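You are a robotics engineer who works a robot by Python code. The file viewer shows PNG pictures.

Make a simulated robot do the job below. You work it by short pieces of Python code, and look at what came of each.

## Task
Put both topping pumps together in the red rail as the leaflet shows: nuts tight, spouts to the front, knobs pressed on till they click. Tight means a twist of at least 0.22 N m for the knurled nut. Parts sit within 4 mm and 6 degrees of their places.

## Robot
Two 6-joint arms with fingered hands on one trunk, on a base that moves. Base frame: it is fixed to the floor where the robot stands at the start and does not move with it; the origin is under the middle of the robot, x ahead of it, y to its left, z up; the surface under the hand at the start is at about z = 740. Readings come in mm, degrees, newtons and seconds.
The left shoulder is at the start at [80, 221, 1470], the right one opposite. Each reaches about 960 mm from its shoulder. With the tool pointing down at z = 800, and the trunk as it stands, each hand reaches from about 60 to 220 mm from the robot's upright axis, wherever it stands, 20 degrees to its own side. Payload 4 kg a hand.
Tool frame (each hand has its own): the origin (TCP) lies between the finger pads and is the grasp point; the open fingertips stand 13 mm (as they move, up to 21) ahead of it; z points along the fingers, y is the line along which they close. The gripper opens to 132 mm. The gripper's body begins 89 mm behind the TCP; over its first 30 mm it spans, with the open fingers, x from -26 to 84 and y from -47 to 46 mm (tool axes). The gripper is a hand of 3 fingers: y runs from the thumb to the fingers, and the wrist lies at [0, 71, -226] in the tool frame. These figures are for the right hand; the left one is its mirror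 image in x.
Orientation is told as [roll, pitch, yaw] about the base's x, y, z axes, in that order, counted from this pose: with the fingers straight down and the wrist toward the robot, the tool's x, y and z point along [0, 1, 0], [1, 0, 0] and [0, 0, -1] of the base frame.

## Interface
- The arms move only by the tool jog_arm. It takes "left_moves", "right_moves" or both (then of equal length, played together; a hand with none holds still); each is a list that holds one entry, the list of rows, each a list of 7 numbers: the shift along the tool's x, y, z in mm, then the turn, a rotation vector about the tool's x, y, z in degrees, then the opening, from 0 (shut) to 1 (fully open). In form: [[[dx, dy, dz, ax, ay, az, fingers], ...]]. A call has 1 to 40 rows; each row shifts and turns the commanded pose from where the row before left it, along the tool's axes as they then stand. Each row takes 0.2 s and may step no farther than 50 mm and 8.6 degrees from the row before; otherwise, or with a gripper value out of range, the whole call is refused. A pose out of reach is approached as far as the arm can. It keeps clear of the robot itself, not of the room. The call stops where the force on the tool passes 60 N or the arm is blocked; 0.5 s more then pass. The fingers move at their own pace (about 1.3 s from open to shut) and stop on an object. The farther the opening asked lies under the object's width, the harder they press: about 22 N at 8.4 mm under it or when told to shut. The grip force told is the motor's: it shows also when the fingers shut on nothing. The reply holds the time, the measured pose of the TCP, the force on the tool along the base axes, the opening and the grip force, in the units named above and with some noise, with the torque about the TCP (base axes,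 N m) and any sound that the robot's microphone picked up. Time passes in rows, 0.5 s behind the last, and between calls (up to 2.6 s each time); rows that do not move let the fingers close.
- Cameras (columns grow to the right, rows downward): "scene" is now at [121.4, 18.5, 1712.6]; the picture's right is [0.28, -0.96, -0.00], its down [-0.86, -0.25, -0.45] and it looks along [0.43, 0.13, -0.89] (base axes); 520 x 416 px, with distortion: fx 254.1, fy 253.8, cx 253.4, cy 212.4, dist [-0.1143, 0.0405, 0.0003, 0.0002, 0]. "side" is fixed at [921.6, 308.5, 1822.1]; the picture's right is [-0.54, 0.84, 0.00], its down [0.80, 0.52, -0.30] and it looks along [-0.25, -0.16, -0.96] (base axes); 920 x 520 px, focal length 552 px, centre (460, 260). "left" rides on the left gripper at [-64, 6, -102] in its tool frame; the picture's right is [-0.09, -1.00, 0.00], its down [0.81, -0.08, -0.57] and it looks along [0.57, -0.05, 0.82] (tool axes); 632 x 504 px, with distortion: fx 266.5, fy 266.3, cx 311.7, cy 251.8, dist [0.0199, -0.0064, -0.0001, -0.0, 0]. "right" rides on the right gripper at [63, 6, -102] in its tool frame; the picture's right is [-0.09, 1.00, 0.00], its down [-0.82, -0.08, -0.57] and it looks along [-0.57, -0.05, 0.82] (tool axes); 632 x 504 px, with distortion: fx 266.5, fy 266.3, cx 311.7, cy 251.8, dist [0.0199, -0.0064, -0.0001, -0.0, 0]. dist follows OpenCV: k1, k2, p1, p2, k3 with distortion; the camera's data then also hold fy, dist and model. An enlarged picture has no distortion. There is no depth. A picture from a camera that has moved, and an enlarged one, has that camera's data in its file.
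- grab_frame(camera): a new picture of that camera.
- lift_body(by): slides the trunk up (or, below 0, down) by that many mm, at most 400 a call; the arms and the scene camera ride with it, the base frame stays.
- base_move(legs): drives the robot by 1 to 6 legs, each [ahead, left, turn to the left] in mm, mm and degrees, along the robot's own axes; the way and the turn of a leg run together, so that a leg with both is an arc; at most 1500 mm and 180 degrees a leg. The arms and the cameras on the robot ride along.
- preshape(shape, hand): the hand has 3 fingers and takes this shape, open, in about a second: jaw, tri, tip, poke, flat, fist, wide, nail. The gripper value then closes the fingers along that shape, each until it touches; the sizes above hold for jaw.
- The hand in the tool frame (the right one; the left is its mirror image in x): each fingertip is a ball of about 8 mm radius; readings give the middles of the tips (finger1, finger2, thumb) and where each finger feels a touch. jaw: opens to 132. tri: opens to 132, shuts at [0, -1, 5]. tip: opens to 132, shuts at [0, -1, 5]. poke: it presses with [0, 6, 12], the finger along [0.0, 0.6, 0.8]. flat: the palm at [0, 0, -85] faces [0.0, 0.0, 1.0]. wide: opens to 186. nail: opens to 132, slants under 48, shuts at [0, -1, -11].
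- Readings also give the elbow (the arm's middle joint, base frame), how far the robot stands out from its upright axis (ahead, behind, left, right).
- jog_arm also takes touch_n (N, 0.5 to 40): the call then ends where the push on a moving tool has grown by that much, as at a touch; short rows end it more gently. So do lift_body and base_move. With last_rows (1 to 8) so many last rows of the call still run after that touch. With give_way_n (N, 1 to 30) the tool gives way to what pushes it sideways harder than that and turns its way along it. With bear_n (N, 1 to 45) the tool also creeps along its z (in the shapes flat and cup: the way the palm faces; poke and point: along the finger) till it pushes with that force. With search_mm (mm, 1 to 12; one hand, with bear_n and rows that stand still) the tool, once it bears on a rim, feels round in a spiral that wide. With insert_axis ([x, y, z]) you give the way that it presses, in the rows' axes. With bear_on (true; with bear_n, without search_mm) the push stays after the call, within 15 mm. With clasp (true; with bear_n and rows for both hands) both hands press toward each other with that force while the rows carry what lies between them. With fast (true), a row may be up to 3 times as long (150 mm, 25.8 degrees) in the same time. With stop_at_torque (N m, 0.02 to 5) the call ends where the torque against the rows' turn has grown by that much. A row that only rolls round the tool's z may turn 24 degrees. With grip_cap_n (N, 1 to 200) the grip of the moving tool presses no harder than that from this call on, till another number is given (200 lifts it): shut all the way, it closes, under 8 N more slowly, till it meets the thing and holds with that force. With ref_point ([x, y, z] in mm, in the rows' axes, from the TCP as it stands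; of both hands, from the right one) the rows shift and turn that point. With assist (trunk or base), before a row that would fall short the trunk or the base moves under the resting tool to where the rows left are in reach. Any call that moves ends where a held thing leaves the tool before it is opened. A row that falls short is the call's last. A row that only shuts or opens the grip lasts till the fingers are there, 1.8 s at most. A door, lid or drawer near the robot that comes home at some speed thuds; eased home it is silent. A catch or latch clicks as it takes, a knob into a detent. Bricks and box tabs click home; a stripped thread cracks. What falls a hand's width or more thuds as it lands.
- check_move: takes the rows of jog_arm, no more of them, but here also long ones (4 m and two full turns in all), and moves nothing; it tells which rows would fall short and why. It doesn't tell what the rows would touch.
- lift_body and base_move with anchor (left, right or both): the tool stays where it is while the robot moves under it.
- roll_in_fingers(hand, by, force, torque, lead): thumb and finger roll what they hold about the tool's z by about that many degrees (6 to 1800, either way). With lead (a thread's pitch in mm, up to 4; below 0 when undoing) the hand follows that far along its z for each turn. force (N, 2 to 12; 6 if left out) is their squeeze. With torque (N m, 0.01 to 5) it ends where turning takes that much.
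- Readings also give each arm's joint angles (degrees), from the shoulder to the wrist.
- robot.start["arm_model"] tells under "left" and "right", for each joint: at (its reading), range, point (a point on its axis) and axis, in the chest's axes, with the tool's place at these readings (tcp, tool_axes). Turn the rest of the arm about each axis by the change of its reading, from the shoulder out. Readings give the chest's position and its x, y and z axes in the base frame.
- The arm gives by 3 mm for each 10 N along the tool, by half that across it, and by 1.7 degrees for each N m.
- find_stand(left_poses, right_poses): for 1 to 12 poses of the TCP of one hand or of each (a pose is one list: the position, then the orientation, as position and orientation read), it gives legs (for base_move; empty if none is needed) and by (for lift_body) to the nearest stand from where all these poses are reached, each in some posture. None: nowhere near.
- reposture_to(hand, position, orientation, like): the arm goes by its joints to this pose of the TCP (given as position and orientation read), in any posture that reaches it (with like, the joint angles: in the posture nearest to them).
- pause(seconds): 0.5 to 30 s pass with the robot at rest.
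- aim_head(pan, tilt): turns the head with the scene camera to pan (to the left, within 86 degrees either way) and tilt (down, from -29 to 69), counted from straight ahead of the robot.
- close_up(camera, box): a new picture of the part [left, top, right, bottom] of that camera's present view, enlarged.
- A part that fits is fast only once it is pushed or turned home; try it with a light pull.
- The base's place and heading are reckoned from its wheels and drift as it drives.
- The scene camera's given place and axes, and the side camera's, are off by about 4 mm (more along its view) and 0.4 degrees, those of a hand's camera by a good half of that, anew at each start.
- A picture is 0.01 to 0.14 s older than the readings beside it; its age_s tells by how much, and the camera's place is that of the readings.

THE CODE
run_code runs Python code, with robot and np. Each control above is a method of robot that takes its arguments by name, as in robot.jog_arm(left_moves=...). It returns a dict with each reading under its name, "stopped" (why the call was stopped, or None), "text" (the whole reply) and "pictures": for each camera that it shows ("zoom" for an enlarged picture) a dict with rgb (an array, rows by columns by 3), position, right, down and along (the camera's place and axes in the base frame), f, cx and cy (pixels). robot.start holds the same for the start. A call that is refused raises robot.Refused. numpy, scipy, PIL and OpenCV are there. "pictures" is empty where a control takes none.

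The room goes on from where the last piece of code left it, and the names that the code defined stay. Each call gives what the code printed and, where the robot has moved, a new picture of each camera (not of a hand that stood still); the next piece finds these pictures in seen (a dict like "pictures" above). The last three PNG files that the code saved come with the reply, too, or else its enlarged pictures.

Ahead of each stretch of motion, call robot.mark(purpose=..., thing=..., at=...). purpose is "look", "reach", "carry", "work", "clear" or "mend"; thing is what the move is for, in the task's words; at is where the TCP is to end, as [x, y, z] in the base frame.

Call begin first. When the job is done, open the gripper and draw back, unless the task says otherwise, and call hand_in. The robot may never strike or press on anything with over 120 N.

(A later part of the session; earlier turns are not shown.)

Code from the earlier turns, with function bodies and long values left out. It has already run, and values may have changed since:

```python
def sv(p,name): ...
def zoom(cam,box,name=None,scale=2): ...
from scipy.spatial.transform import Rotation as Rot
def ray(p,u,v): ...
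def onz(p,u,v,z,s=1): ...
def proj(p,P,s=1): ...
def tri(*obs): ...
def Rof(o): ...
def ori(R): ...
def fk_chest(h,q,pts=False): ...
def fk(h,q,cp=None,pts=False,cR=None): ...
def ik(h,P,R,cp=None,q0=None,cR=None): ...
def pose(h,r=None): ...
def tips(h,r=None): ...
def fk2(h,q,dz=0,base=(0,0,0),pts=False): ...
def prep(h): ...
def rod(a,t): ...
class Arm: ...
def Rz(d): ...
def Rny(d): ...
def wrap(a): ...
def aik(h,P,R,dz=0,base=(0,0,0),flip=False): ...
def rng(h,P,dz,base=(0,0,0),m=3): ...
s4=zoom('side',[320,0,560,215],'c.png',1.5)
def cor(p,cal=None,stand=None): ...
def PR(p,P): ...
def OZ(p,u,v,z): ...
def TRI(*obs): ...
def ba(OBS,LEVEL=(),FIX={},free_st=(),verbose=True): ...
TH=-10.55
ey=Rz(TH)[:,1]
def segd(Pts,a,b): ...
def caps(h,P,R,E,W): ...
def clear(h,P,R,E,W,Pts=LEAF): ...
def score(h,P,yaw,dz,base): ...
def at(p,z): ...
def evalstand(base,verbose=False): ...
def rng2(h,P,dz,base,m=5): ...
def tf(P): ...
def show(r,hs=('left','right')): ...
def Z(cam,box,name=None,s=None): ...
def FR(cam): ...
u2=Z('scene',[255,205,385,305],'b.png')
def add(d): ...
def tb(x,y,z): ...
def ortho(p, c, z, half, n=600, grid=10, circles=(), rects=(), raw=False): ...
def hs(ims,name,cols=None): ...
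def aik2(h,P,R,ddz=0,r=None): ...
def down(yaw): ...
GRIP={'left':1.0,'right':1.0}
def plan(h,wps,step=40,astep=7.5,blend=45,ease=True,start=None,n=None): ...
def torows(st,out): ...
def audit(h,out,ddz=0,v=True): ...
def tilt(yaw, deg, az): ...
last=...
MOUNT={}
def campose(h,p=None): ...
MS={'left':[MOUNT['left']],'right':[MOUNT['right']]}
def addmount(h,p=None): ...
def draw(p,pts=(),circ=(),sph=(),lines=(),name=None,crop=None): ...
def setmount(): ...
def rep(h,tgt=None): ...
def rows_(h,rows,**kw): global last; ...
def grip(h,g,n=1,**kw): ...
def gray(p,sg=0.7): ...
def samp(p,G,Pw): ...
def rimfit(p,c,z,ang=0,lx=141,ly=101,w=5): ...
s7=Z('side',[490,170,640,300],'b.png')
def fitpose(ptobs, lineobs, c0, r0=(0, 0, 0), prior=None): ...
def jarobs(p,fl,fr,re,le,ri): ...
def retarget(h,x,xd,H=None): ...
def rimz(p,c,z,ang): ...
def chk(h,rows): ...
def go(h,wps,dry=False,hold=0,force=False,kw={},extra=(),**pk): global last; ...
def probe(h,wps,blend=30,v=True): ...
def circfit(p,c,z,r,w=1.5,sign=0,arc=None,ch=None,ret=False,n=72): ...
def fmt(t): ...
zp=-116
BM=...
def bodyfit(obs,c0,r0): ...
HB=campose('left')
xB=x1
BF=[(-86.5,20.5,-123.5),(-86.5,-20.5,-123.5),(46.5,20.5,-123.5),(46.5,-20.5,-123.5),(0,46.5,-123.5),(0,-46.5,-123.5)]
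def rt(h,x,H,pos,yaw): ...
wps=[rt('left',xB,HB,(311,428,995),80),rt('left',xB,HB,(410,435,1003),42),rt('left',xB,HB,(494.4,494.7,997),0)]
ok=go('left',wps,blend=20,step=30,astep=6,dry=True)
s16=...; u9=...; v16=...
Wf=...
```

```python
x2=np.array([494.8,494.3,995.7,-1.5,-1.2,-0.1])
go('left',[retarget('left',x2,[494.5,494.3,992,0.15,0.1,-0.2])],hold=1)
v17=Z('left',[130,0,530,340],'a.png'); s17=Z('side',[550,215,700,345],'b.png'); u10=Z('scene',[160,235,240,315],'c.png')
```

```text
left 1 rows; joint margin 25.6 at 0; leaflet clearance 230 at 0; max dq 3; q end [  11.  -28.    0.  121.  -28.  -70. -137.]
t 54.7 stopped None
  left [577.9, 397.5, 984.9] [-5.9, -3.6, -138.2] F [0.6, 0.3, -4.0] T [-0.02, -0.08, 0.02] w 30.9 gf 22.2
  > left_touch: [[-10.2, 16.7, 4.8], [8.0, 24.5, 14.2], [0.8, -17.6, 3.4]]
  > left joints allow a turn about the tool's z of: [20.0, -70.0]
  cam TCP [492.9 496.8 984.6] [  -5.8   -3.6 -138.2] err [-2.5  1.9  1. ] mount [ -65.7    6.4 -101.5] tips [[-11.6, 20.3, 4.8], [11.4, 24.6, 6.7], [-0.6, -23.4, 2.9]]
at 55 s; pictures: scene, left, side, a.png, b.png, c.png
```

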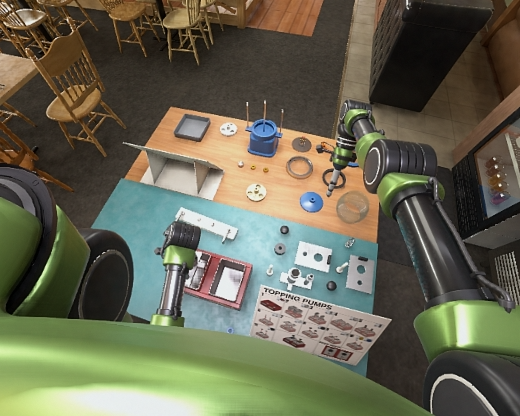

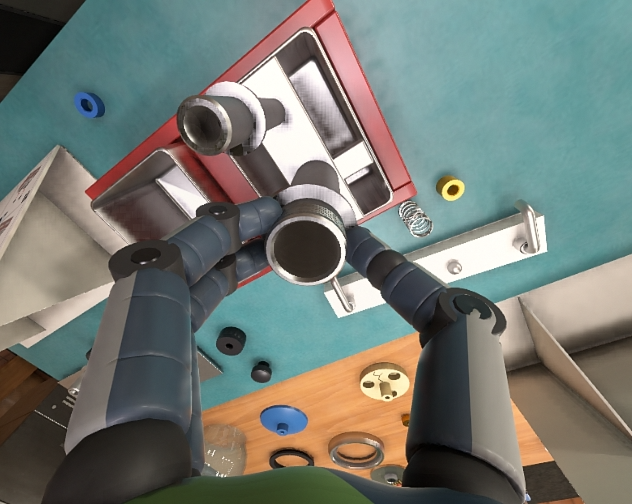

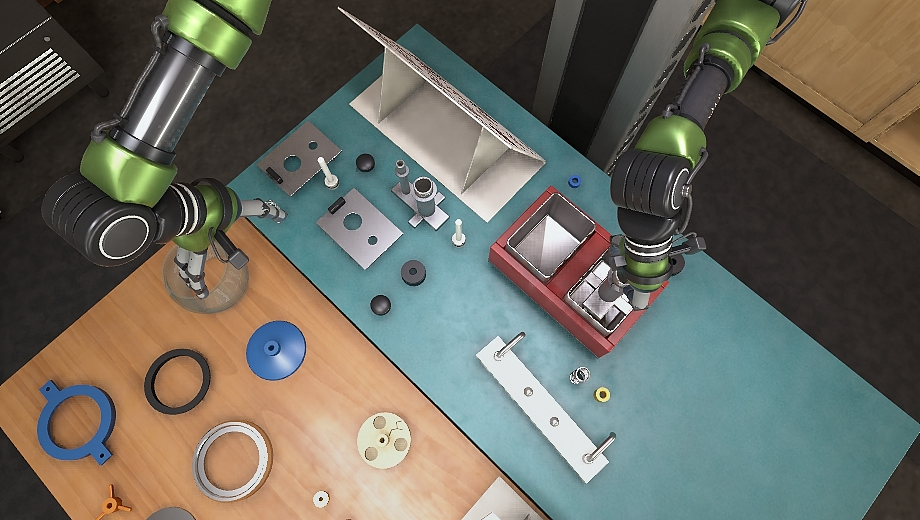

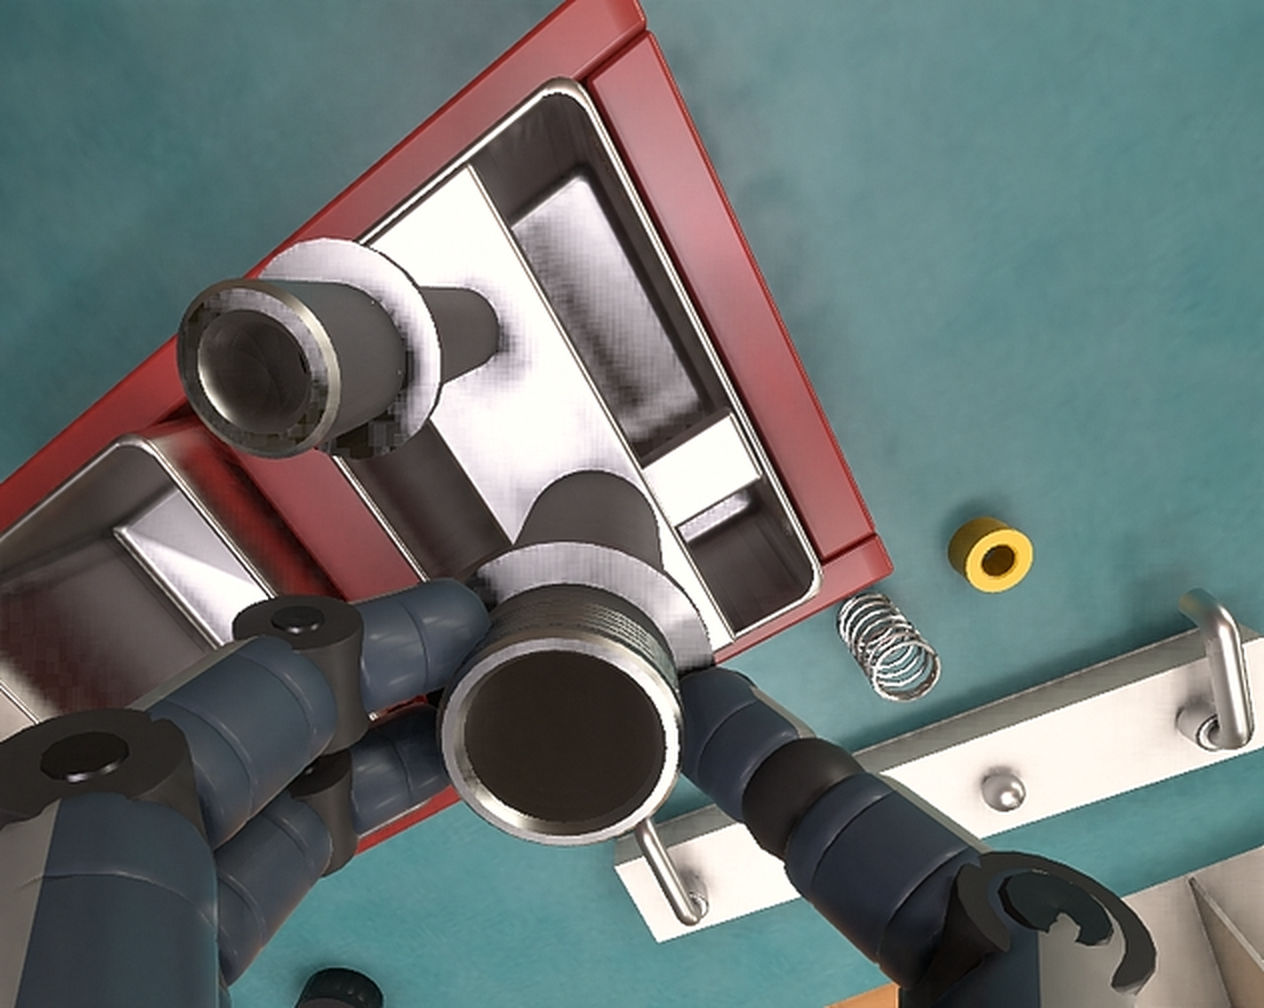

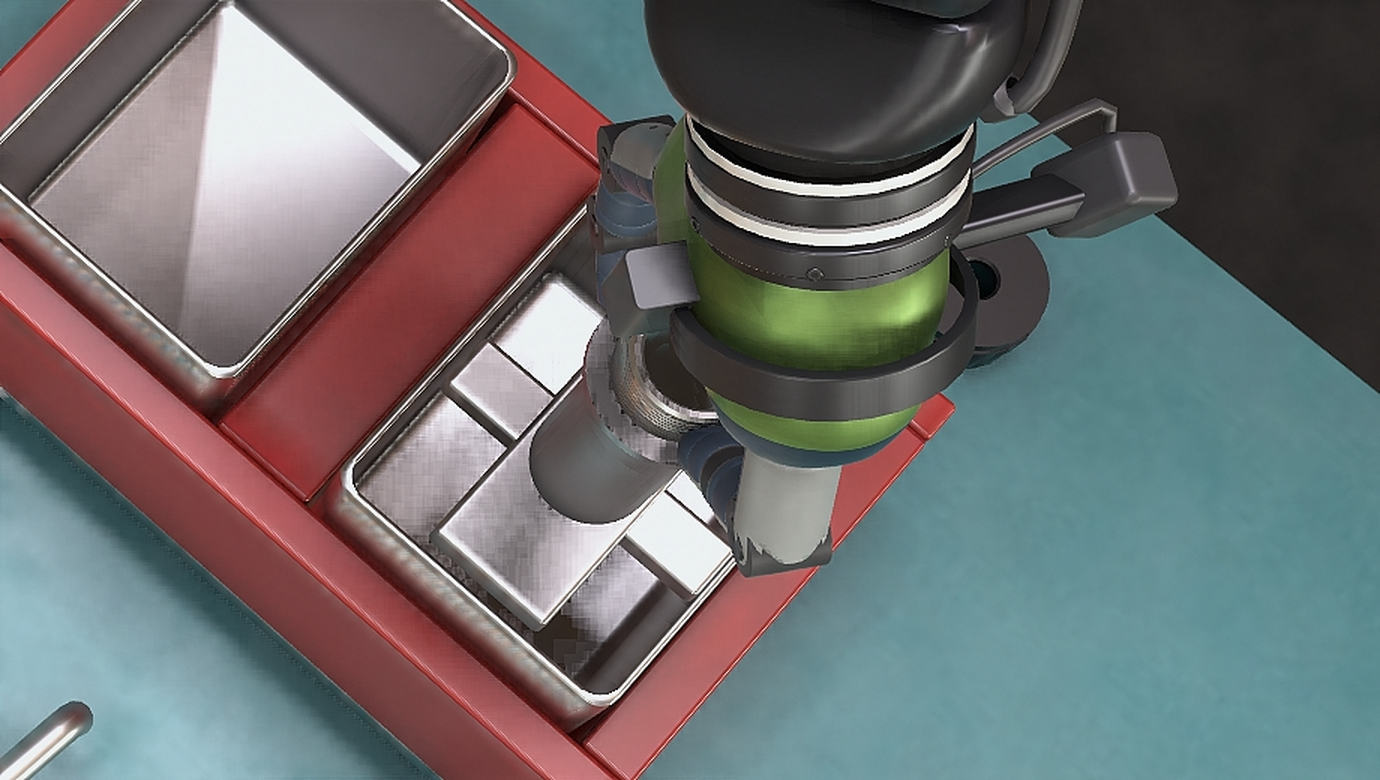

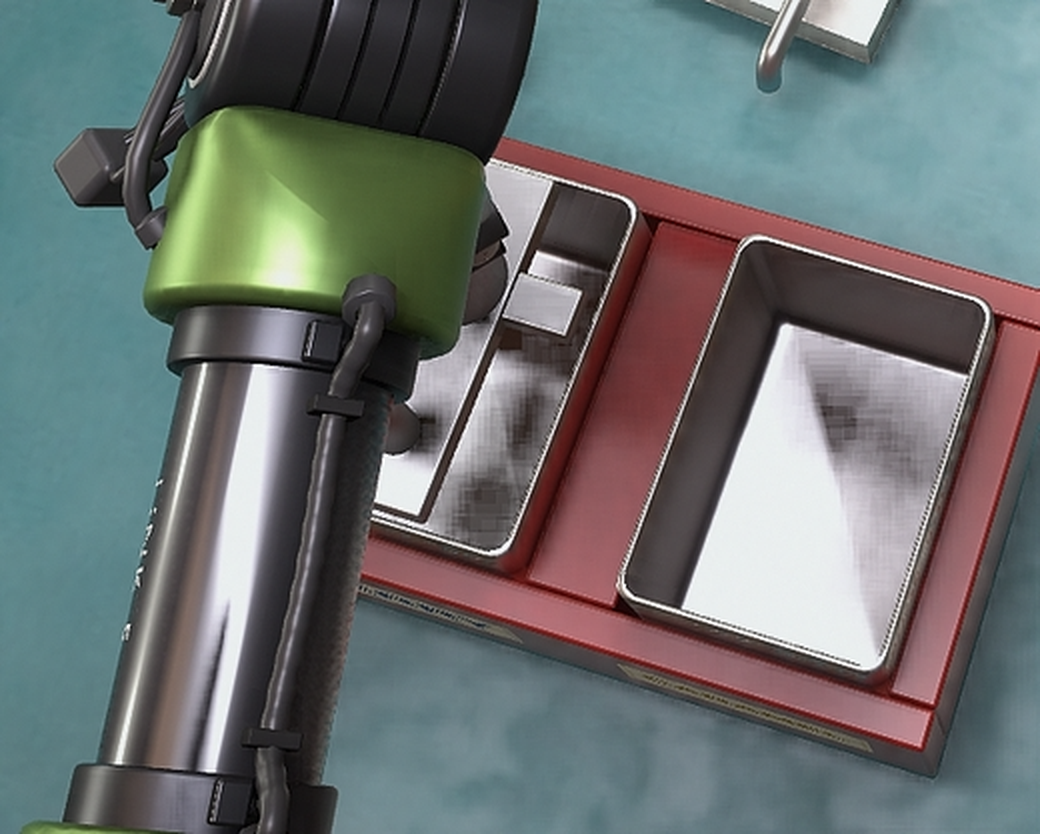

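```python
oh=(v17,dict(cyl=(561,742),tube=(256,371),pTF=(469,166),pCF=(733,641),xF1=(728,414),xF2=(759,474)))
x3,Wf=bodyfit([oh],(494,495,992),(0,0,0)); print('foot centre',Wf([-20,0,-123.5]))
print('jar by hand cam',rimfit(v17,(473.4,495.6),863.5,0,140.4,100.5,w=4))
x3,Wf=bodyfit([oh,(s17,dict(pCF=(541,624),pCB=(440,530),xF2=(694,593),xF1=(730,553),xB2=(452,382),xB1=(488,343))),(u10,dict(pCB=(550,182),pTB=(420,515),xB2=(580,290),xB1=(564,333)))],(494,495,992),(0,0,0)); print(Wf(BF),'foot centre',Wf([-20,0,-123.5]))
for p,d in ((s17,dict(pCF=(541,624),pCB=(440,530),xF2=(694,593),xF1=(730,553),xB2=(452,382),xB1=(488,343))),(u10,dict(pCB=(550,182),pTB=(420,515),xB2=(580,290),xB1=(564,333)))):
    print(p['cam'],np.mean([tf(OZ(p,u,v,x3[2]+zp))[:2]-np.array(BM[n][:2])-[20,0] for n,(u,v) in d.items()],0))
```

```text
pose [492.  495.5 992.    0.2   0.1  -0.2] euler [ 0.2  0.1 -0.2] rms 0.26
foot centre [[471.7 496.  868.5]]
jar by hand cam (array([472. , 494.9]), np.float64(-0.15), np.float64(140.9), np.float64(101.0), 39)
pose [492.6 496.2 991.7  -0.1  -0.6   0.3] euler [-0.1 -0.6  0.3] rms 0.86
[[407.2 516.  867.3]
 [407.4 475.  867.3]
 [540.2 516.7 868.6]
 [540.4 475.7 868.7]
 [493.6 542.4 868.1]
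 [494.  449.4 868.3]] foot centre [[473.8 495.8 868. ]]
side [474.3 495.6]
scene [475.1 496.9]
at 55 s; pictures: none, as the robot has not moved
```

```python
EST={}
def meas(h):
    Pc,Rc=campose(h); Pr,Rr=pose(h)
    return (Pc+Pr)/2,Rot.from_matrix(np.array([Rc,Rr])).mean().as_matrix()
def cur(h):
    if h not in EST: EST[h]=meas(h)
    return EST[h]
def upd(h,rows,reset=False):
    Pm,Rm=meas(h)
    if reset or h not in EST or last['stopped'] or 'out of reach' in last['text']: EST[h]=(Pm,Rm); return
    P,R=EST[h]; L=0
    for r in rows: P=P+R@np.array(r[:3]); R=R@Rot.from_rotvec(r[3:6],degrees=True).as_matrix(); L+=np.linalg.norm(r[:3])+3*np.linalg.norm(r[3:6])
    k=0.3 if L<60 else 0.7
    EST[h]=(P+k*(Pm-P),Rot.from_matrix(np.array([R,Rm])).mean([1-k,k]).as_matrix())
def rep(h,tgt=None):
    show(last,(h,)); addmount(h); P,R=cur(h)
    print('  est',tf(P),ori(R),'' if tgt is None else 'err %s'%tf(P-tgt),'cam-est',tf(campose(h)[0]-P),'tips',last[h+'_fingertips'])
def rows_(h,rows,tgt=None,**kw):
    global last
    cur(h); last=robot.jog_arm(**{h+'_moves':[rows]},**kw); GRIP[h]=rows[-1][6]; upd(h,rows,reset=any(k in kw for k in('bear_n','give_way_n'))); rep(h,tgt); return last
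def go(h,wps,dry=False,hold=0,force=False,kw={},extra=(),**pk):
    st,out=plan(h,wps,start=cur(h),**pk); rows=torows(st,out); m,c,dq=audit(h,out)
    ok,t=chk(h,rows)
    rows+=[[0,0,0,0,0,0,rows[-1][6]]]*hold+list(extra)
    if not ok: print('  check:',t)
    if dry: return ok and c>0
    assert force or (c>0 and ok),'audit'
    return rows_(h,rows,out[-1][0],**kw)
def rel(h,d,R=None,g=None): return (cur(h)[0]+tb(*d),R,g)
setmount(); print(MOUNT['left'][0],np.std([m[0] for m in MS['left']],0))
go('left',[rel('left',(0,-1.3,-1.5)),rel('left',(0,-1.3,-116))],step=12,blend=.5,kw=dict(touch_n=4))
v18=Z('left',[130,0,530,340],'a.png'); s18=Z('side',[550,215,700,345],'b.png')
```

```text
[ -63.5    5.3 -102.2] [1.1 0.9 1. ]
left 12 rows; joint margin 26.3 at 0; leaflet clearance 173 at 11; max dq 2; q end [  11.  -24.    0.  100.  -34.  -54. -126.]
t 59.9 stopped stopped in row 12 (left hand): the force on the tool changed by as much as was asked; the commanded pose now lies on the row's line, as far along as the tool got
  left [576.5, 398.5, 878.2] [-5.9, -3.5, -138.1] F [-0.7, 0.5, -0.4] T [0.03, -0.08, 0.01] w 31.1 gf 22.3
  > left_touch: [[-10.5, 17.3, 4.6], [8.6, 17.5, 4.1], [1.7, -17.3, 3.1]]
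  > left joints allow a turn about the tool's z of: [20.0, -100.0]
  > stopped in row 12 (left hand): the force on the tool changed by as much as was asked; the commanded pose now lies on the row's line, as far along as the tool got
  est [494.7 496.5 878.1] [  -5.9   -3.6 -138.2] err [0.5 1.1 9.4] cam-est [ 0.9 -0.8 -0.1] tips [[-11.6, 20.3, 4.8], [11.4, 22.4, 4.2], [-0.1, -22.0, 3.3]]
at 60 s; pictures: scene, left, side, a.png, b.png
```

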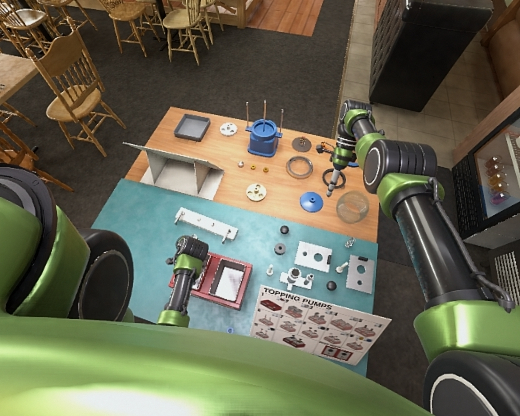

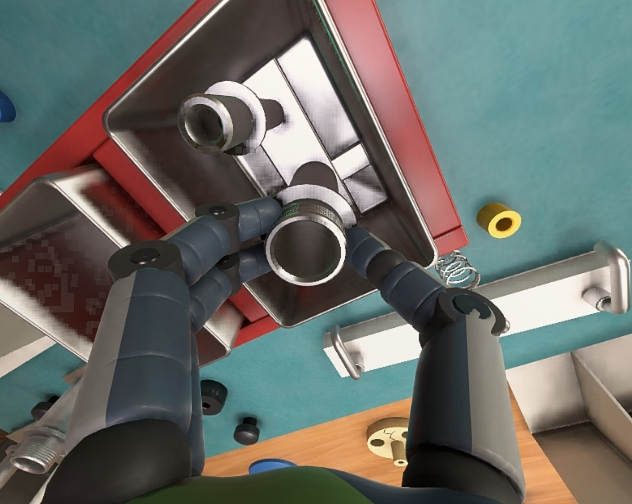

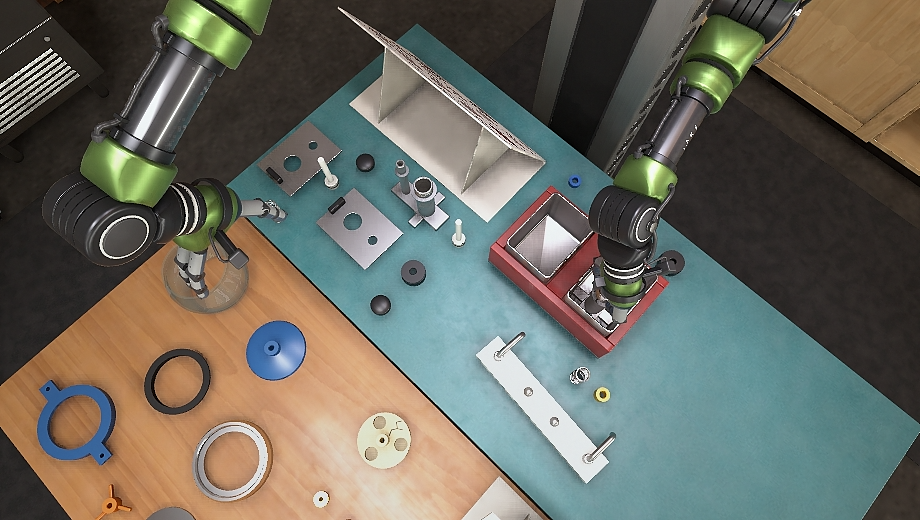

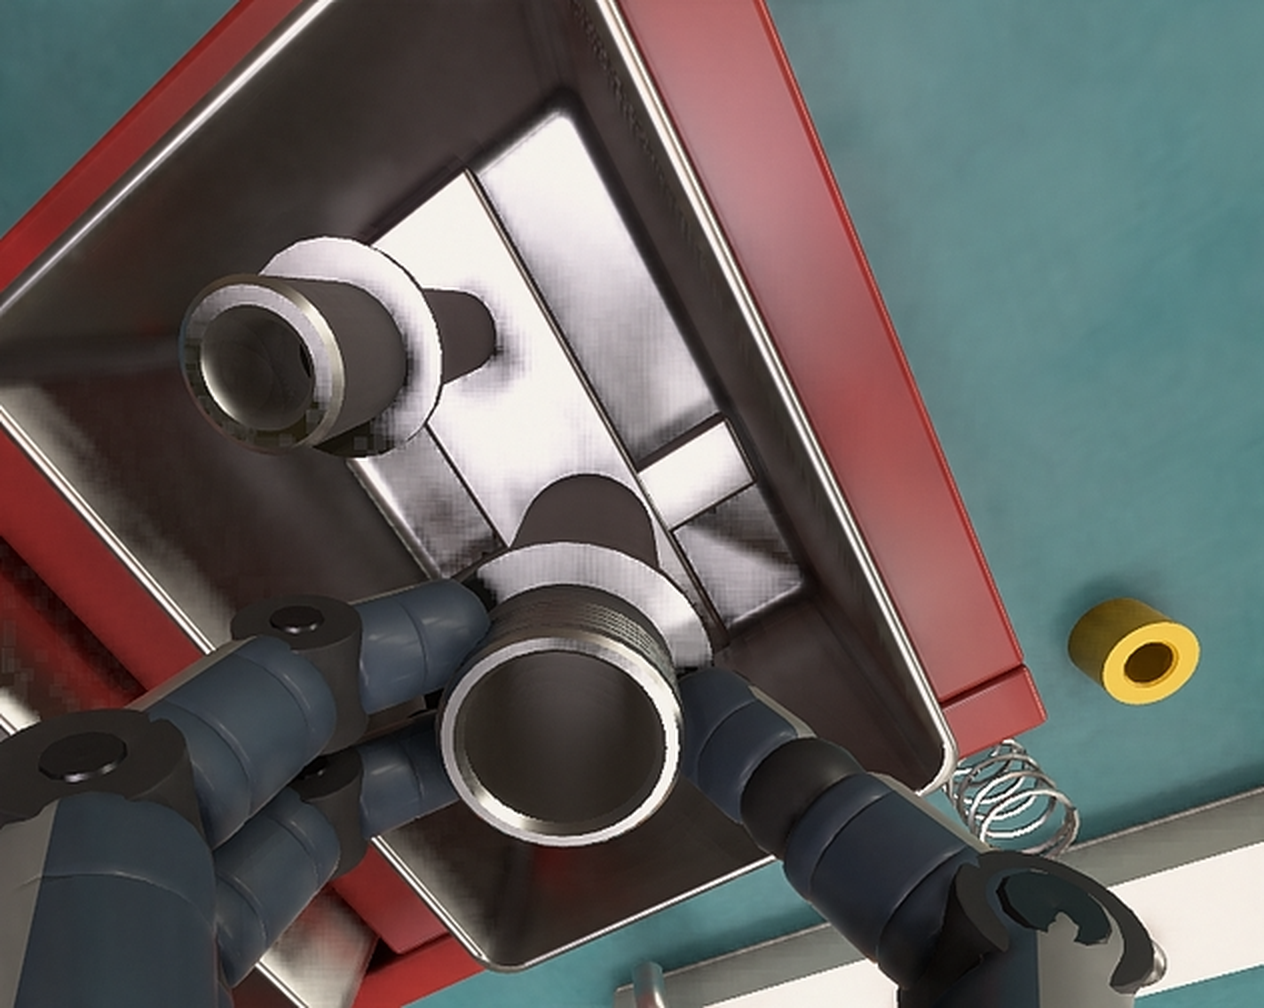

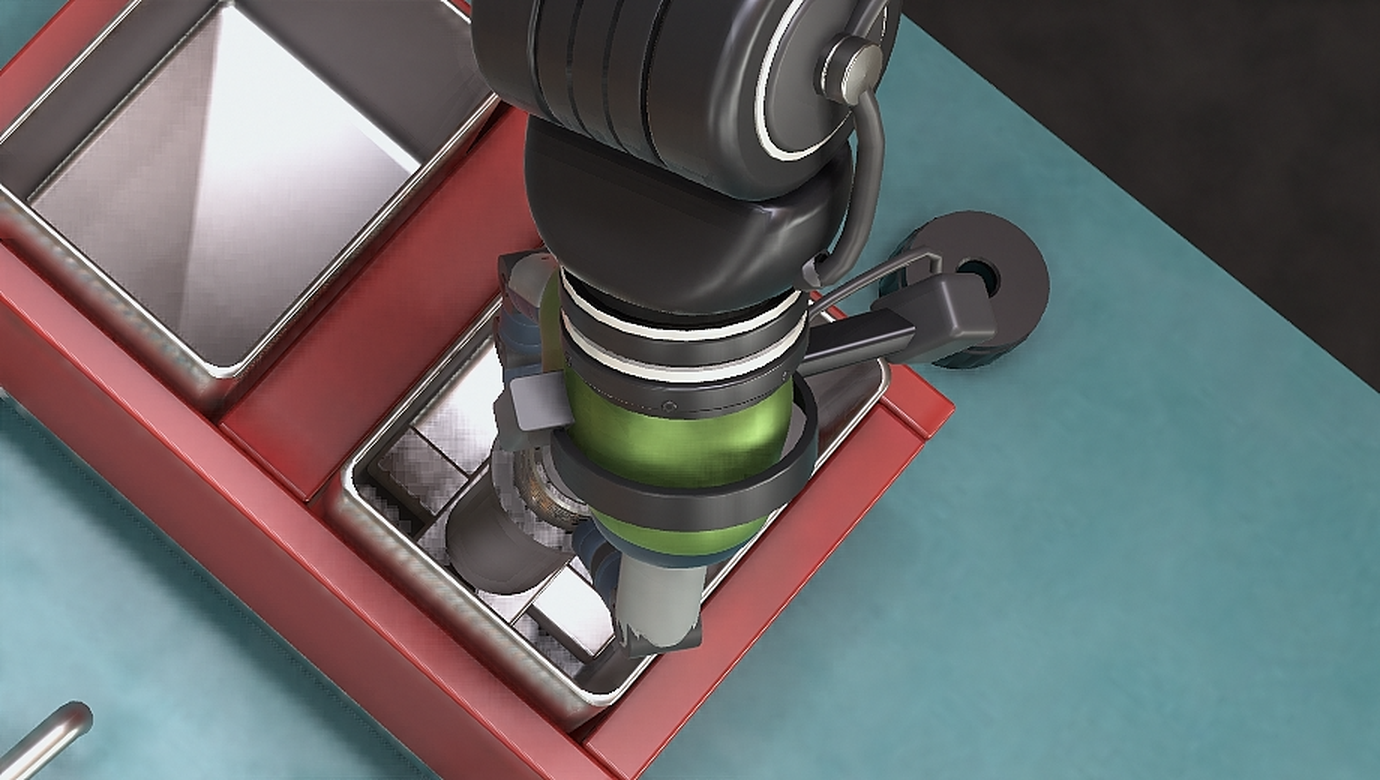

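```python
robot.mark(purpose='clear',thing='pump body',at=(cur('left')[0]+[0,0,40]).tolist())
grip('left',0.42)
def marg(h,P,R,ddz=0):
    q,m,E,W=aik2(h,P,R,ddz); return round(m,1),round(clear(h,P,R,E,W))
Ty=Rot.from_rotvec(np.radians(6)*ey).as_matrix()
for psi in (5,0,-10,-20,-30):
    print(psi,'hover',marg('left',tb(567,110.6,895),down(TH+psi)),'pick',marg('left',tb(567,110.6,861),down(TH+psi)),'place hi',marg('left',tb(494,350.5,988),Ty@down(TH+psi-90)),'place',marg('left',tb(494,350.5,878),Ty@down(TH+psi-90)))
for z in (900,950,990):
  for pos in ((575,110),(600,130),(600,220),(570,290)):
    print(z,pos,[(y,marg('left',tb(*pos,z),down(TH+y))[0]) for y in (0,-20,-40,-60,-80,-100)])
```

```text
t 61.3 stopped None
  left [576.6, 397.7, 878.0] [-5.9, -3.8, -138.1] F [0.3, 0.5, 0.6] T [0.01, -0.01, -0.02] w 55.1 gf 0.1
  > left joints allow a turn about the tool's z of: [20.0, -100.0]
  est [494.4 496.5 878. ] [  -5.9   -3.6 -138.2]  cam-est [-1.2 -0.  -0.9] tips [[-11.5, 34.9, 4.8], [12.0, 36.3, 5.0], [-0.1, -35.5, 4.0]]
5 hover (np.float64(6.9), 63) pick (np.float64(13.2), 65) place hi (np.float64(-4.1), 94) place (np.float64(10.9), 70)
0 hover (np.float64(5.2), 63) pick (np.float64(11.7), 65) place hi (np.float64(-1.3), 94) place (np.float64(13.5), 68)
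-10 hover (np.float64(2.3), 63) pick (np.float64(9.2), 65) place hi (np.float64(4.5), 94) place (np.float64(19.0), 65)
-20 hover (np.float64(0.2), 63) pick (np.float64(7.4), 65) place hi (np.float64(10.8), 94) place (np.float64(25.1), 64)
-30 hover (np.float64(-1.3), 58) pick (np.float64(6.2), 64) place hi (np.float64(17.5), 94) place (np.float64(31.6), 65)
900 (575, 110) [(0, np.float64(4.5)), (-20, np.float64(-0.4)), (-40, np.float64(-2.5)), (-60, np.float64(-1.7)), (-80, np.float64(2.0)), (-100, np.float64(8.4))]
900 (600, 130) [(0, np.float64(3.6)), (-20, np.float64(-0.7)), (-40, np.float64(-2.1)), (-60, np.float64(-0.7)), (-80, np.float64(3.6)), (-100, np.float64(10.5))]
900 (600, 220) [(0, np.float64(-2.5)), (-20, np.float64(-5.6)), (-40, np.float64(-5.5)), (-60, np.float64(-2.2)), (-80, np.float64(4.1)), (-100, np.float64(12.9))]
900 (570, 290) [(0, np.float64(-6.2)), (-20, np.float64(-8.0)), (-40, np.float64(-6.4)), (-60, np.float64(-1.6)), (-80, np.float64(5.9)), (-100, np.float64(15.9))]
950 (575, 110) [(0, np.float64(-3.9)), (-20, np.float64(-9.6)), (-40, np.float64(-12.1)), (-60, np.float64(-11.1)), (-80, np.float64(-6.8)), (-100, np.float64(0.5))]
950 (600, 130) [(0, np.float64(-5.0)), (-20, np.float64(-10.1)), (-40, np.float64(-11.8)), (-60, np.float64(-10.1)), (-80, np.float64(-5.1)), (-100, np.float64(2.7))]
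950 (600, 220) [(0, np.float64(-11.0)), (-20, np.float64(-14.5)), (-40, np.float64(-14.3)), (-60, np.float64(-10.5)), (-80, np.float64(-3.6)), (-100, np.float64(5.8))]
950 (570, 290) [(0, np.float64(-14.6)), (-20, np.float64(-16.6)), (-40, np.float64(-14.8)), (-60, np.float64(-9.5)), (-80, np.float64(-1.3)), (-100, np.float64(9.2))]
990 (575, 110) [(0, np.float64(-9.9)), (-20, np.float64(-16.2)), (-40, np.float64(-19.1)), (-60, np.float64(-18.0)), (-80, np.float64(-13.1)), (-100, np.float64(-5.2))]
990 (600, 130) [(0, np.float64(-11.3)), (-20, np.float64(-16.9)), (-40, np.float64(-18.8)), (-60, np.float64(-16.9)), (-80, np.float64(-11.3)), (-100, np.float64(-2.9))]
990 (600, 220) [(0, np.float64(-17.3)), (-20, np.float64(-21.2)), (-40, np.float64(-21.0)), (-60, np.float64(-16.8)), (-80, np.float64(-9.3)), (-100, np.float64(0.5))]
990 (570, 290) [(0, np.float64(-21.0)), (-20, np.float64(-23.3)), (-40, np.float64(-21.3)), (-60, np.float64(-15.5)), (-80, np.float64(-6.8)), (-100, np.float64(4.0))]
at 61 s; pictures: scene, left, side
```

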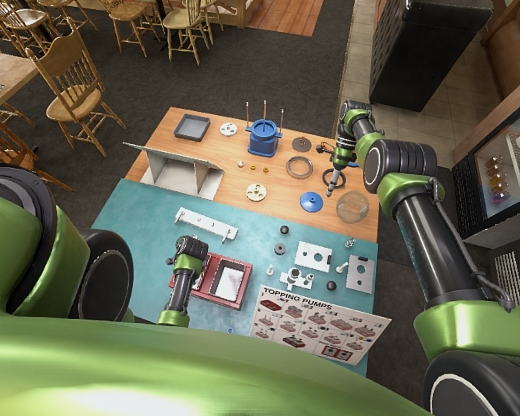

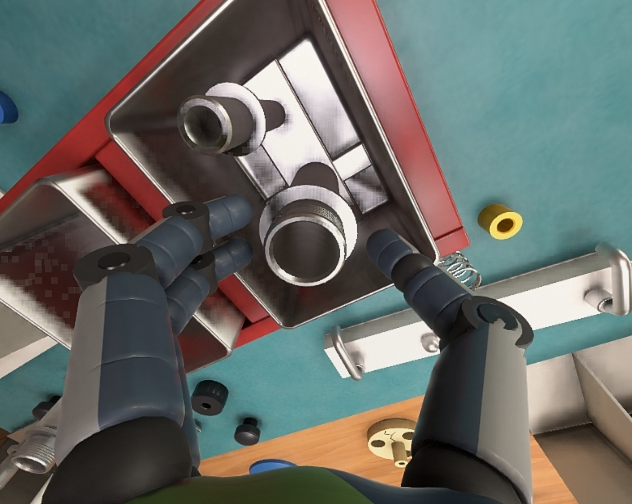

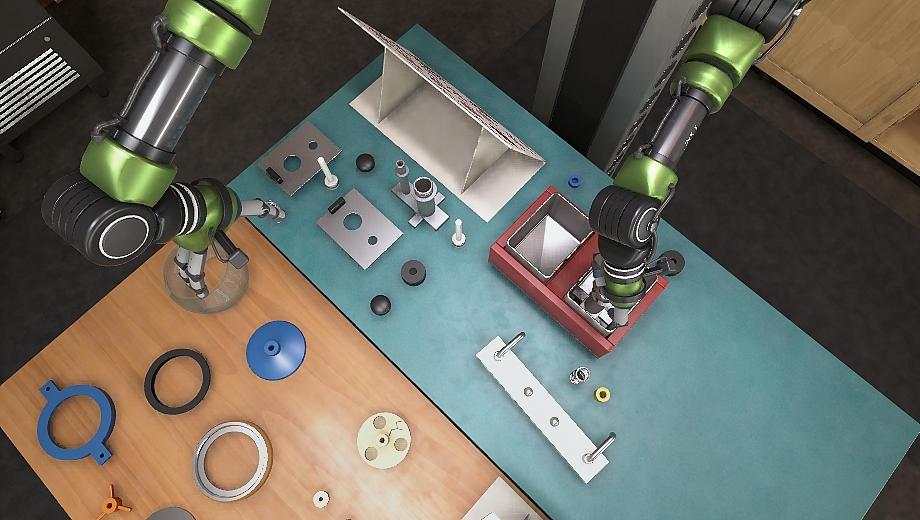

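```python
def marg(h,P,R,ddz=0):
    q,m,E,W=aik2(h,P,R,ddz); return int(round(m)),int(round(clear(h,P,R,E,W)))
for psi in (10,0,-10,-20,-30):
    print(psi,'hover',marg('right',tb(567,110.6,895),down(TH+psi)),'pick',marg('right',tb(567,110.6,861),down(TH+psi)),'place hi',marg('right',tb(494,350.5,988),Ty@down(TH+psi-90)),'place',marg('right',tb(494,350.5,878),Ty@down(TH+psi-90)))
for h in ('right','left'):
 for z in (880,930,990):
  for pos in ((570,110),(600,130),(600,220),(570,290)):
    print(h,z,pos,[(y,marg(h,tb(*pos,z),down(TH+y))[0]) for y in (-10,-30,-50,-70,-90,-110,-130)])
print('support',tf(OZ(s4,769,703,747)),tf(OZ(s4,469,446,747)),'base corner',tf(OZ(s7,224,315,748)))
print('pistL',tf(TRI((s7,52,313),(u2,129,457))[0]))
```

```text
10 hover (-5, 63) pick (1, 65) place hi (40, 94) place (31, 72)
0 hover (-3, 63) pick (3, 65) place hi (30, 94) place (33, 68)
-10 hover (-1, 63) pick (5, 65) place hi (18, 94) place (27, 65)
-20 hover (3, 63) pick (8, 65) place hi (5, 94) place (12, 64)
-30 hover (7, 63) pick (12, 65) place hi (-8, 94) place (-5, 65)
right 880 (570, 110) [(-10, 2), (-30, 9), (-50, 18), (-70, 30), (-90, 43), (-110, 52), (-130, 32)]
right 880 (600, 130) [(-10, 3), (-30, 10), (-50, 20), (-70, 31), (-90, 44), (-110, 51), (-130, 30)]
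right 880 (600, 220) [(-10, 10), (-30, 18), (-50, 28), (-70, 35), (-90, 40), (-110, 42), (-130, 11)]
right 880 (570, 290) [(-10, 15), (-30, 20), (-50, 26), (-70, 31), (-90, 36), (-110, 28), (-130, -6)]
right 930 (570, 110) [(-10, -6), (-30, 1), (-50, 11), (-70, 23), (-90, 37), (-110, 44), (-130, 28)]
right 930 (600, 130) [(-10, -5), (-30, 3), (-50, 13), (-70, 25), (-90, 38), (-110, 49), (-130, 26)]
right 930 (600, 220) [(-10, 1), (-30, 10), (-50, 21), (-70, 33), (-90, 46), (-110, 36), (-130, 9)]
right 930 (570, 290) [(-10, 7), (-30, 16), (-50, 28), (-70, 40), (-90, 48), (-110, 24), (-130, -7)]
right 990 (570, 110) [(-10, -16), (-30, -7), (-50, 4), (-70, 16), (-90, 29), (-110, 34), (-130, 24)]
right 990 (600, 130) [(-10, -14), (-30, -6), (-50, 5), (-70, 17), (-90, 30), (-110, 38), (-130, 22)]
right 990 (600, 220) [(-10, -8), (-30, 2), (-50, 13), (-70, 25), (-90, 38), (-110, 32), (-130, 6)]
right 990 (570, 290) [(-10, -2), (-30, 8), (-50, 20), (-70, 32), (-90, 43), (-110, 20), (-130, -7)]
left 880 (570, 110) [(-10, 5), (-30, 2), (-50, 1), (-70, 3), (-90, 8), (-110, 15), (-130, 25)]
left 880 (600, 130) [(-10, 5), (-30, 3), (-50, 3), (-70, 5), (-90, 10), (-110, 18), (-130, 28)]
left 880 (600, 220) [(-10, -1), (-30, -2), (-50, 0), (-70, 4), (-90, 11), (-110, 21), (-130, 33)]
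left 880 (570, 290) [(-10, -4), (-30, -4), (-50, -1), (-70, 5), (-90, 13), (-110, 24), (-130, 37)]
left 930 (570, 110) [(-10, -4), (-30, -8), (-50, -9), (-70, -6), (-90, -1), (-110, 8), (-130, 18)]
left 930 (600, 130) [(-10, -4), (-30, -8), (-50, -8), (-70, -5), (-90, 2), (-110, 10), (-130, 21)]
left 930 (600, 220) [(-10, -10), (-30, -11), (-50, -9), (-70, -4), (-90, 4), (-110, 14), (-130, 26)]
left 930 (570, 290) [(-10, -13), (-30, -13), (-50, -9), (-70, -3), (-90, 6), (-110, 18), (-130, 31)]
left 990 (570, 110) [(-10, -14), (-30, -18), (-50, -19), (-70, -16), (-90, -10), (-110, -1), (-130, 10)]
left 990 (600, 130) [(-10, -14), (-30, -18), (-50, -18), (-70, -14), (-90, -7), (-110, 2), (-130, 13)]
left 990 (600, 220) [(-10, -20), (-30, -22), (-50, -19), (-70, -13), (-90, -5), (-110, 6), (-130, 18)]
left 990 (570, 290) [(-10, -23), (-30, -23), (-50, -19), (-70, -11), (-90, -2), (-110, 10), (-130, 23)]
support [489.4 137.6 747. ] [ 490.  -112.9  747. ] base corner [500.9 221.4 748. ]
pistL [571.  205.9 852.1]
at 61 s; pictures: none, as the robot has not moved
```

```python
def go2(wl,wr,dry=False,hold=0,pl={},pr={},force=False):
    global last
    n=max(len(plan('left',wl,start=cur('left'),**pl)[1]),len(plan('right',wr,start=cur('right'),**pr)[1]))
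    rw={};ok=True;tg={}
    for h,w,pk in(('left',wl,pl),('right',wr,pr)):
        st,out=plan(h,w,start=cur(h),n=n,**pk); rw[h]=torows(st,out); m,c,dq=audit(h,out); ok&=c>0; tg[h]=out[-1][0]
        rw[h]+=[[0,0,0,0,0,0,rw[h][-1][6]]]*hold
    t=robot.check_move(left_moves=[rw['left']],right_moves=[rw['right']])['text']
    if 'fall short' in t: ok=False; print(t)
    if dry: return ok
    assert ok or force
    last=robot.jog_arm(left_moves=[rw['left']],right_moves=[rw['right']])
    for h in rw: GRIP[h]=rw[h][-1][6]; upd(h,rw[h]); rep(h,tg[h])
print(robot.check_move(right_moves=[[[0,0,0,0,0,0,1]]])['text']); print(tips('right')); print(tf(cur('right')[0]))
P,R=cur('left')
wl=[(at(P,925),None,0.42),(tb(600,520,935),down(TH-105),0.35),(tb(680,512,900),down(TH-90),0.28)]
wr=[(tb(790,95,990),tilt(TH-8,8,TH),0.8),(tb(660,110,915),tilt(TH-16,6,TH+20),0.5),(tb(567.3,110.6,894),down(TH-16),0.44)]
print(go2(wl,wr,dry=True))
```

```text
every row is in reach
right fingertips at the last pose, as now bent (base frame): [[952.0, -92.0, 1087.0], [948.0, -116.0, 1087.0], [804.0, -77.0, 1082.0]]
[[ 955.9  -91.1 1085.7]
 [ 950.5 -115.3 1085.7]
 [ 806.5  -76.2 1079.9]]
[ 880.7   72.4 1087. ]
left 12 rows; joint margin 34.8 at 11; leaflet clearance 184 at 0; max dq 6; q end [  6.   4.   0.  78. -40. -80. -90.]
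right 12 rows; joint margin -6.2 at 1; leaflet clearance 63 at 11; max dq 26; q end [ -21.    1.    0.   81.   25. -114.   40.]
right hand would fall short: row 1, 2, 3, 4, 5, 6, 7, 8, 9, 10, 11, 12 (row 1: joint 3 at its end (1 is at the shoulder); short by 11.0 mm and 1.0 degrees; another posture of the arm reaches the last pose; with assist the robot looks for a place from which the rows are in reach)
left fingertips at the last pose, as now bent (base frame): [[744.0, 345.0, 895.0], [768.0, 340.0, 895.0], [769.0, 413.0, 896.0]]
right fingertips at the last pose, as now bent (base frame): [[648.0, -17.0, 891.0], [637.0, -39.0, 891.0], [509.0, 39.0, 892.0]]
False
at 61 s; pictures: scene, side
```

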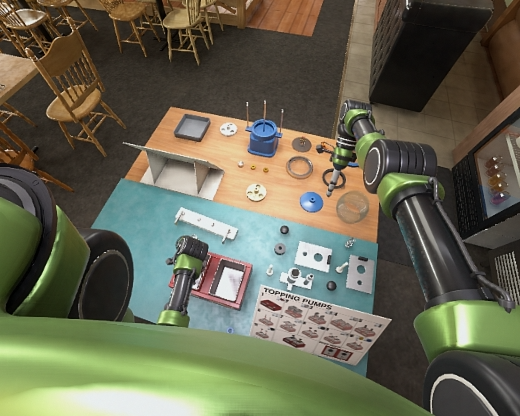

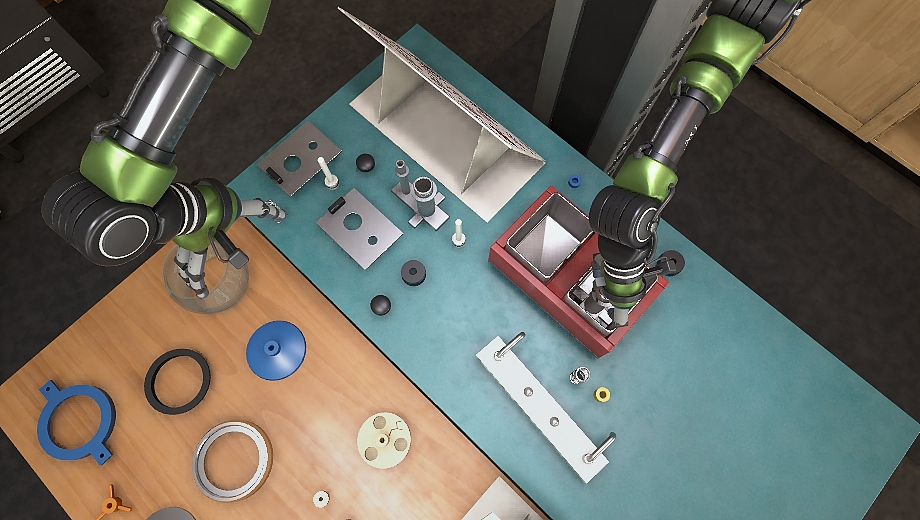

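```python
EST['right']=(cur('right')[0]+[-2.8,-0.8,1.5],cur('right')[1])
best=[]
for x1,z1,t1_ in ((790,1040,15),(800,1030,12),(780,1030,20),(780,1050,22)):
  for x2,z2,t2_ in ((650,925,8),(650,925,14),(640,915,10)):
    wr=[(tb(x1,85,z1),tilt(TH-8,t1_,TH+10),0.8),(tb(x2,110,z2),tilt(TH-16,t2_,TH+20),0.5),(tb(567.3,110.6,894),down(TH-16),0.44)]
    st,out=plan('right',wr,start=cur('right'),blend=70); ms=[aik2('right',p,r)[1] for p,r,g in out]
    best.append((round(min(ms[:-1]),1),x1,z1,t1_,x2,z2,t2_,np.round(ms).tolist(),wr))
best.sort(key=lambda b:-b[0])
for b in best[:4]: print(b[:-1])
wr=best[0][-1]
print(go2(wl,wr,dry=True,pr=dict(blend=70)))
```

```text
(np.float64(-9.2), 800, 1030, 12, 650, 925, 8, [-8.0, -9.0, -7.0, -6.0, -5.0, -3.0, -0.0, 2.0, 2.0, 1.0, 1.0])
(np.float64(-9.2), 800, 1030, 12, 650, 925, 14, [-8.0, -9.0, -7.0, -5.0, -3.0, -0.0, 3.0, 5.0, 4.0, 2.0, 1.0])
(np.float64(-9.2), 800, 1030, 12, 640, 915, 10, [-8.0, -9.0, -7.0, -6.0, -4.0, -2.0, 1.0, 4.0, 3.0, 2.0, 1.0])
(np.float64(-9.6), 780, 1030, 20, 650, 925, 8, [-9.0, -10.0, -6.0, -3.0, -2.0, -1.0, 0.0, 1.0, 2.0, 1.0, 1.0])
left 11 rows; joint margin 34.8 at 10; leaflet clearance 185 at 0; max dq 7; q end [  6.   4.   0.  78. -40. -80. -90.]
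right 11 rows; joint margin -9.2 at 1; leaflet clearance 63 at 10; max dq 35; q end [ -21.    1.    0.   81.   25. -114.   40.]
right hand would fall short: row 1, 2, 3, 4, 5, 6, 7, 8, 9, 10, 11 (row 1: joint 3 at its end (1 is at the shoulder); short by 18.0 mm and 2.0 degrees; another posture of the arm reaches the last pose; with assist the robot looks for a place from which the rows are in reach)
left fingertips at the last pose, as now bent (base frame): [[744.0, 345.0, 895.0], [768.0, 339.0, 895.0], [769.0, 413.0, 896.0]]
right fingertips at the last pose, as now bent (base frame): [[651.0, -17.0, 890.0], [640.0, -38.0, 890.0], [512.0, 39.0, 891.0]]
False
at 61 s; pictures: scene, side
```

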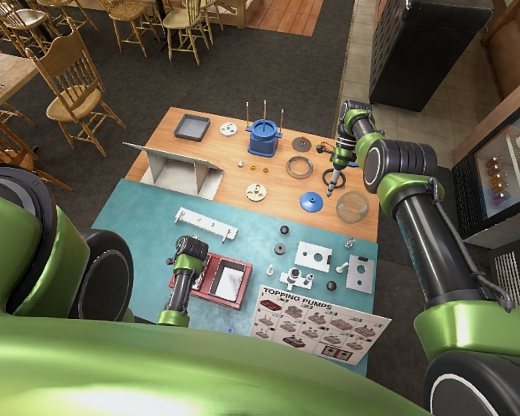

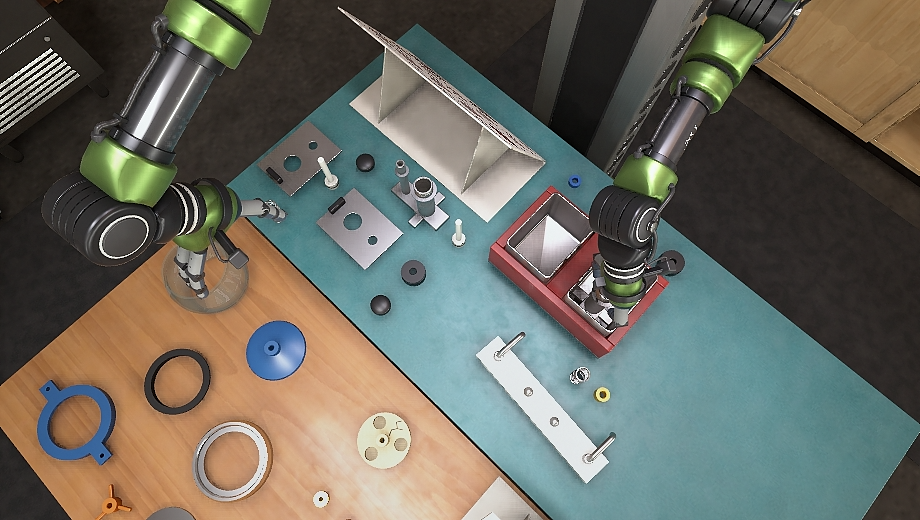

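```python
def fk3(h,q,r=None):
    r=last if r is None else r
    P,T=fk(h,q); B=np.array(r['chest axes']).T; T=B@T; U,_,V=np.linalg.svd(T)
    return np.array(r['chest position'])+[0,1.2,2.3]+B@(P-[1,0,1471]),U@V
def jpath(h,P,R,g,n=6,bump=np.zeros(7),start=None):
    P0_,R0_=cur(h) if start is None else start
    q0=aik2(h,P0_,R0_)[0] if start is not None else np.array(last[h+'_joint angles']); q1=aik2(h,P,R)[0]
    e0=P0_-fk3(h,q0)[0]; e1=P-fk3(h,q1)[0]; w=[]
    for t in np.linspace(0,1,n+1)[1:-1]:
        p,r=fk3(h,q0+(q1-q0)*t+np.asarray(bump)*4*t*(1-t)); w.append((p+e0*(1-t)+e1*t,r,GRIP[h]+(g-GRIP[h])*t))
    return w+[(P,R,g)]
wr=jpath('right',tb(567.3,110.6,894),down(TH-16),0.44,bump=[0,0,0,6,0,8,0])
for p,r,g in wr: print(tf(p),ori(r))
print(go2(wl,wr,dry=True))
```

```text
[ 889.6   98.1 1045.6] [  2.1 -10.1 -14.4]
[ 871.5  119.1 1007.3] [  4.3 -14.2 -18.5]
[826.8 132.5 971.7] [  5.9 -14.8 -22.1]
[758.8 136.5 939.1] [  6.  -12.4 -24.8]
[671.  129.8 911.8] [  4.2  -7.3 -26.2]
[567.3 110.6 894. ] [  0.    0.  -26.6]
left 13 rows; joint margin 34.8 at 12; leaflet clearance 183 at 0; max dq 6; q end [  6.   4.   0.  78. -40. -80. -90.]
right 13 rows; joint margin 0.4 at 0; leaflet clearance 63 at 12; max dq 20; q end [ -21.    1.    0.   81.   25. -114.   40.]
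right hand would fall short: row 3, 4, 5, 6, 7, 8, 9, 10, 11, 12, 13 (row 3: joint 3 at its end (1 is at the shoulder); short by 36.0 mm and 5.0 degrees; another posture of the arm reaches the last pose; with assist the robot looks for a place from which the rows are in reach)
left fingertips at the last pose, as now bent (base frame): [[744.0, 345.0, 895.0], [768.0, 340.0, 895.0], [769.0, 414.0, 896.0]]
right fingertips at the last pose, as now bent (base frame): [[651.0, -16.0, 890.0], [640.0, -38.0, 890.0], [512.0, 40.0, 891.0]]
False
at 61 s; pictures: scene, side
```

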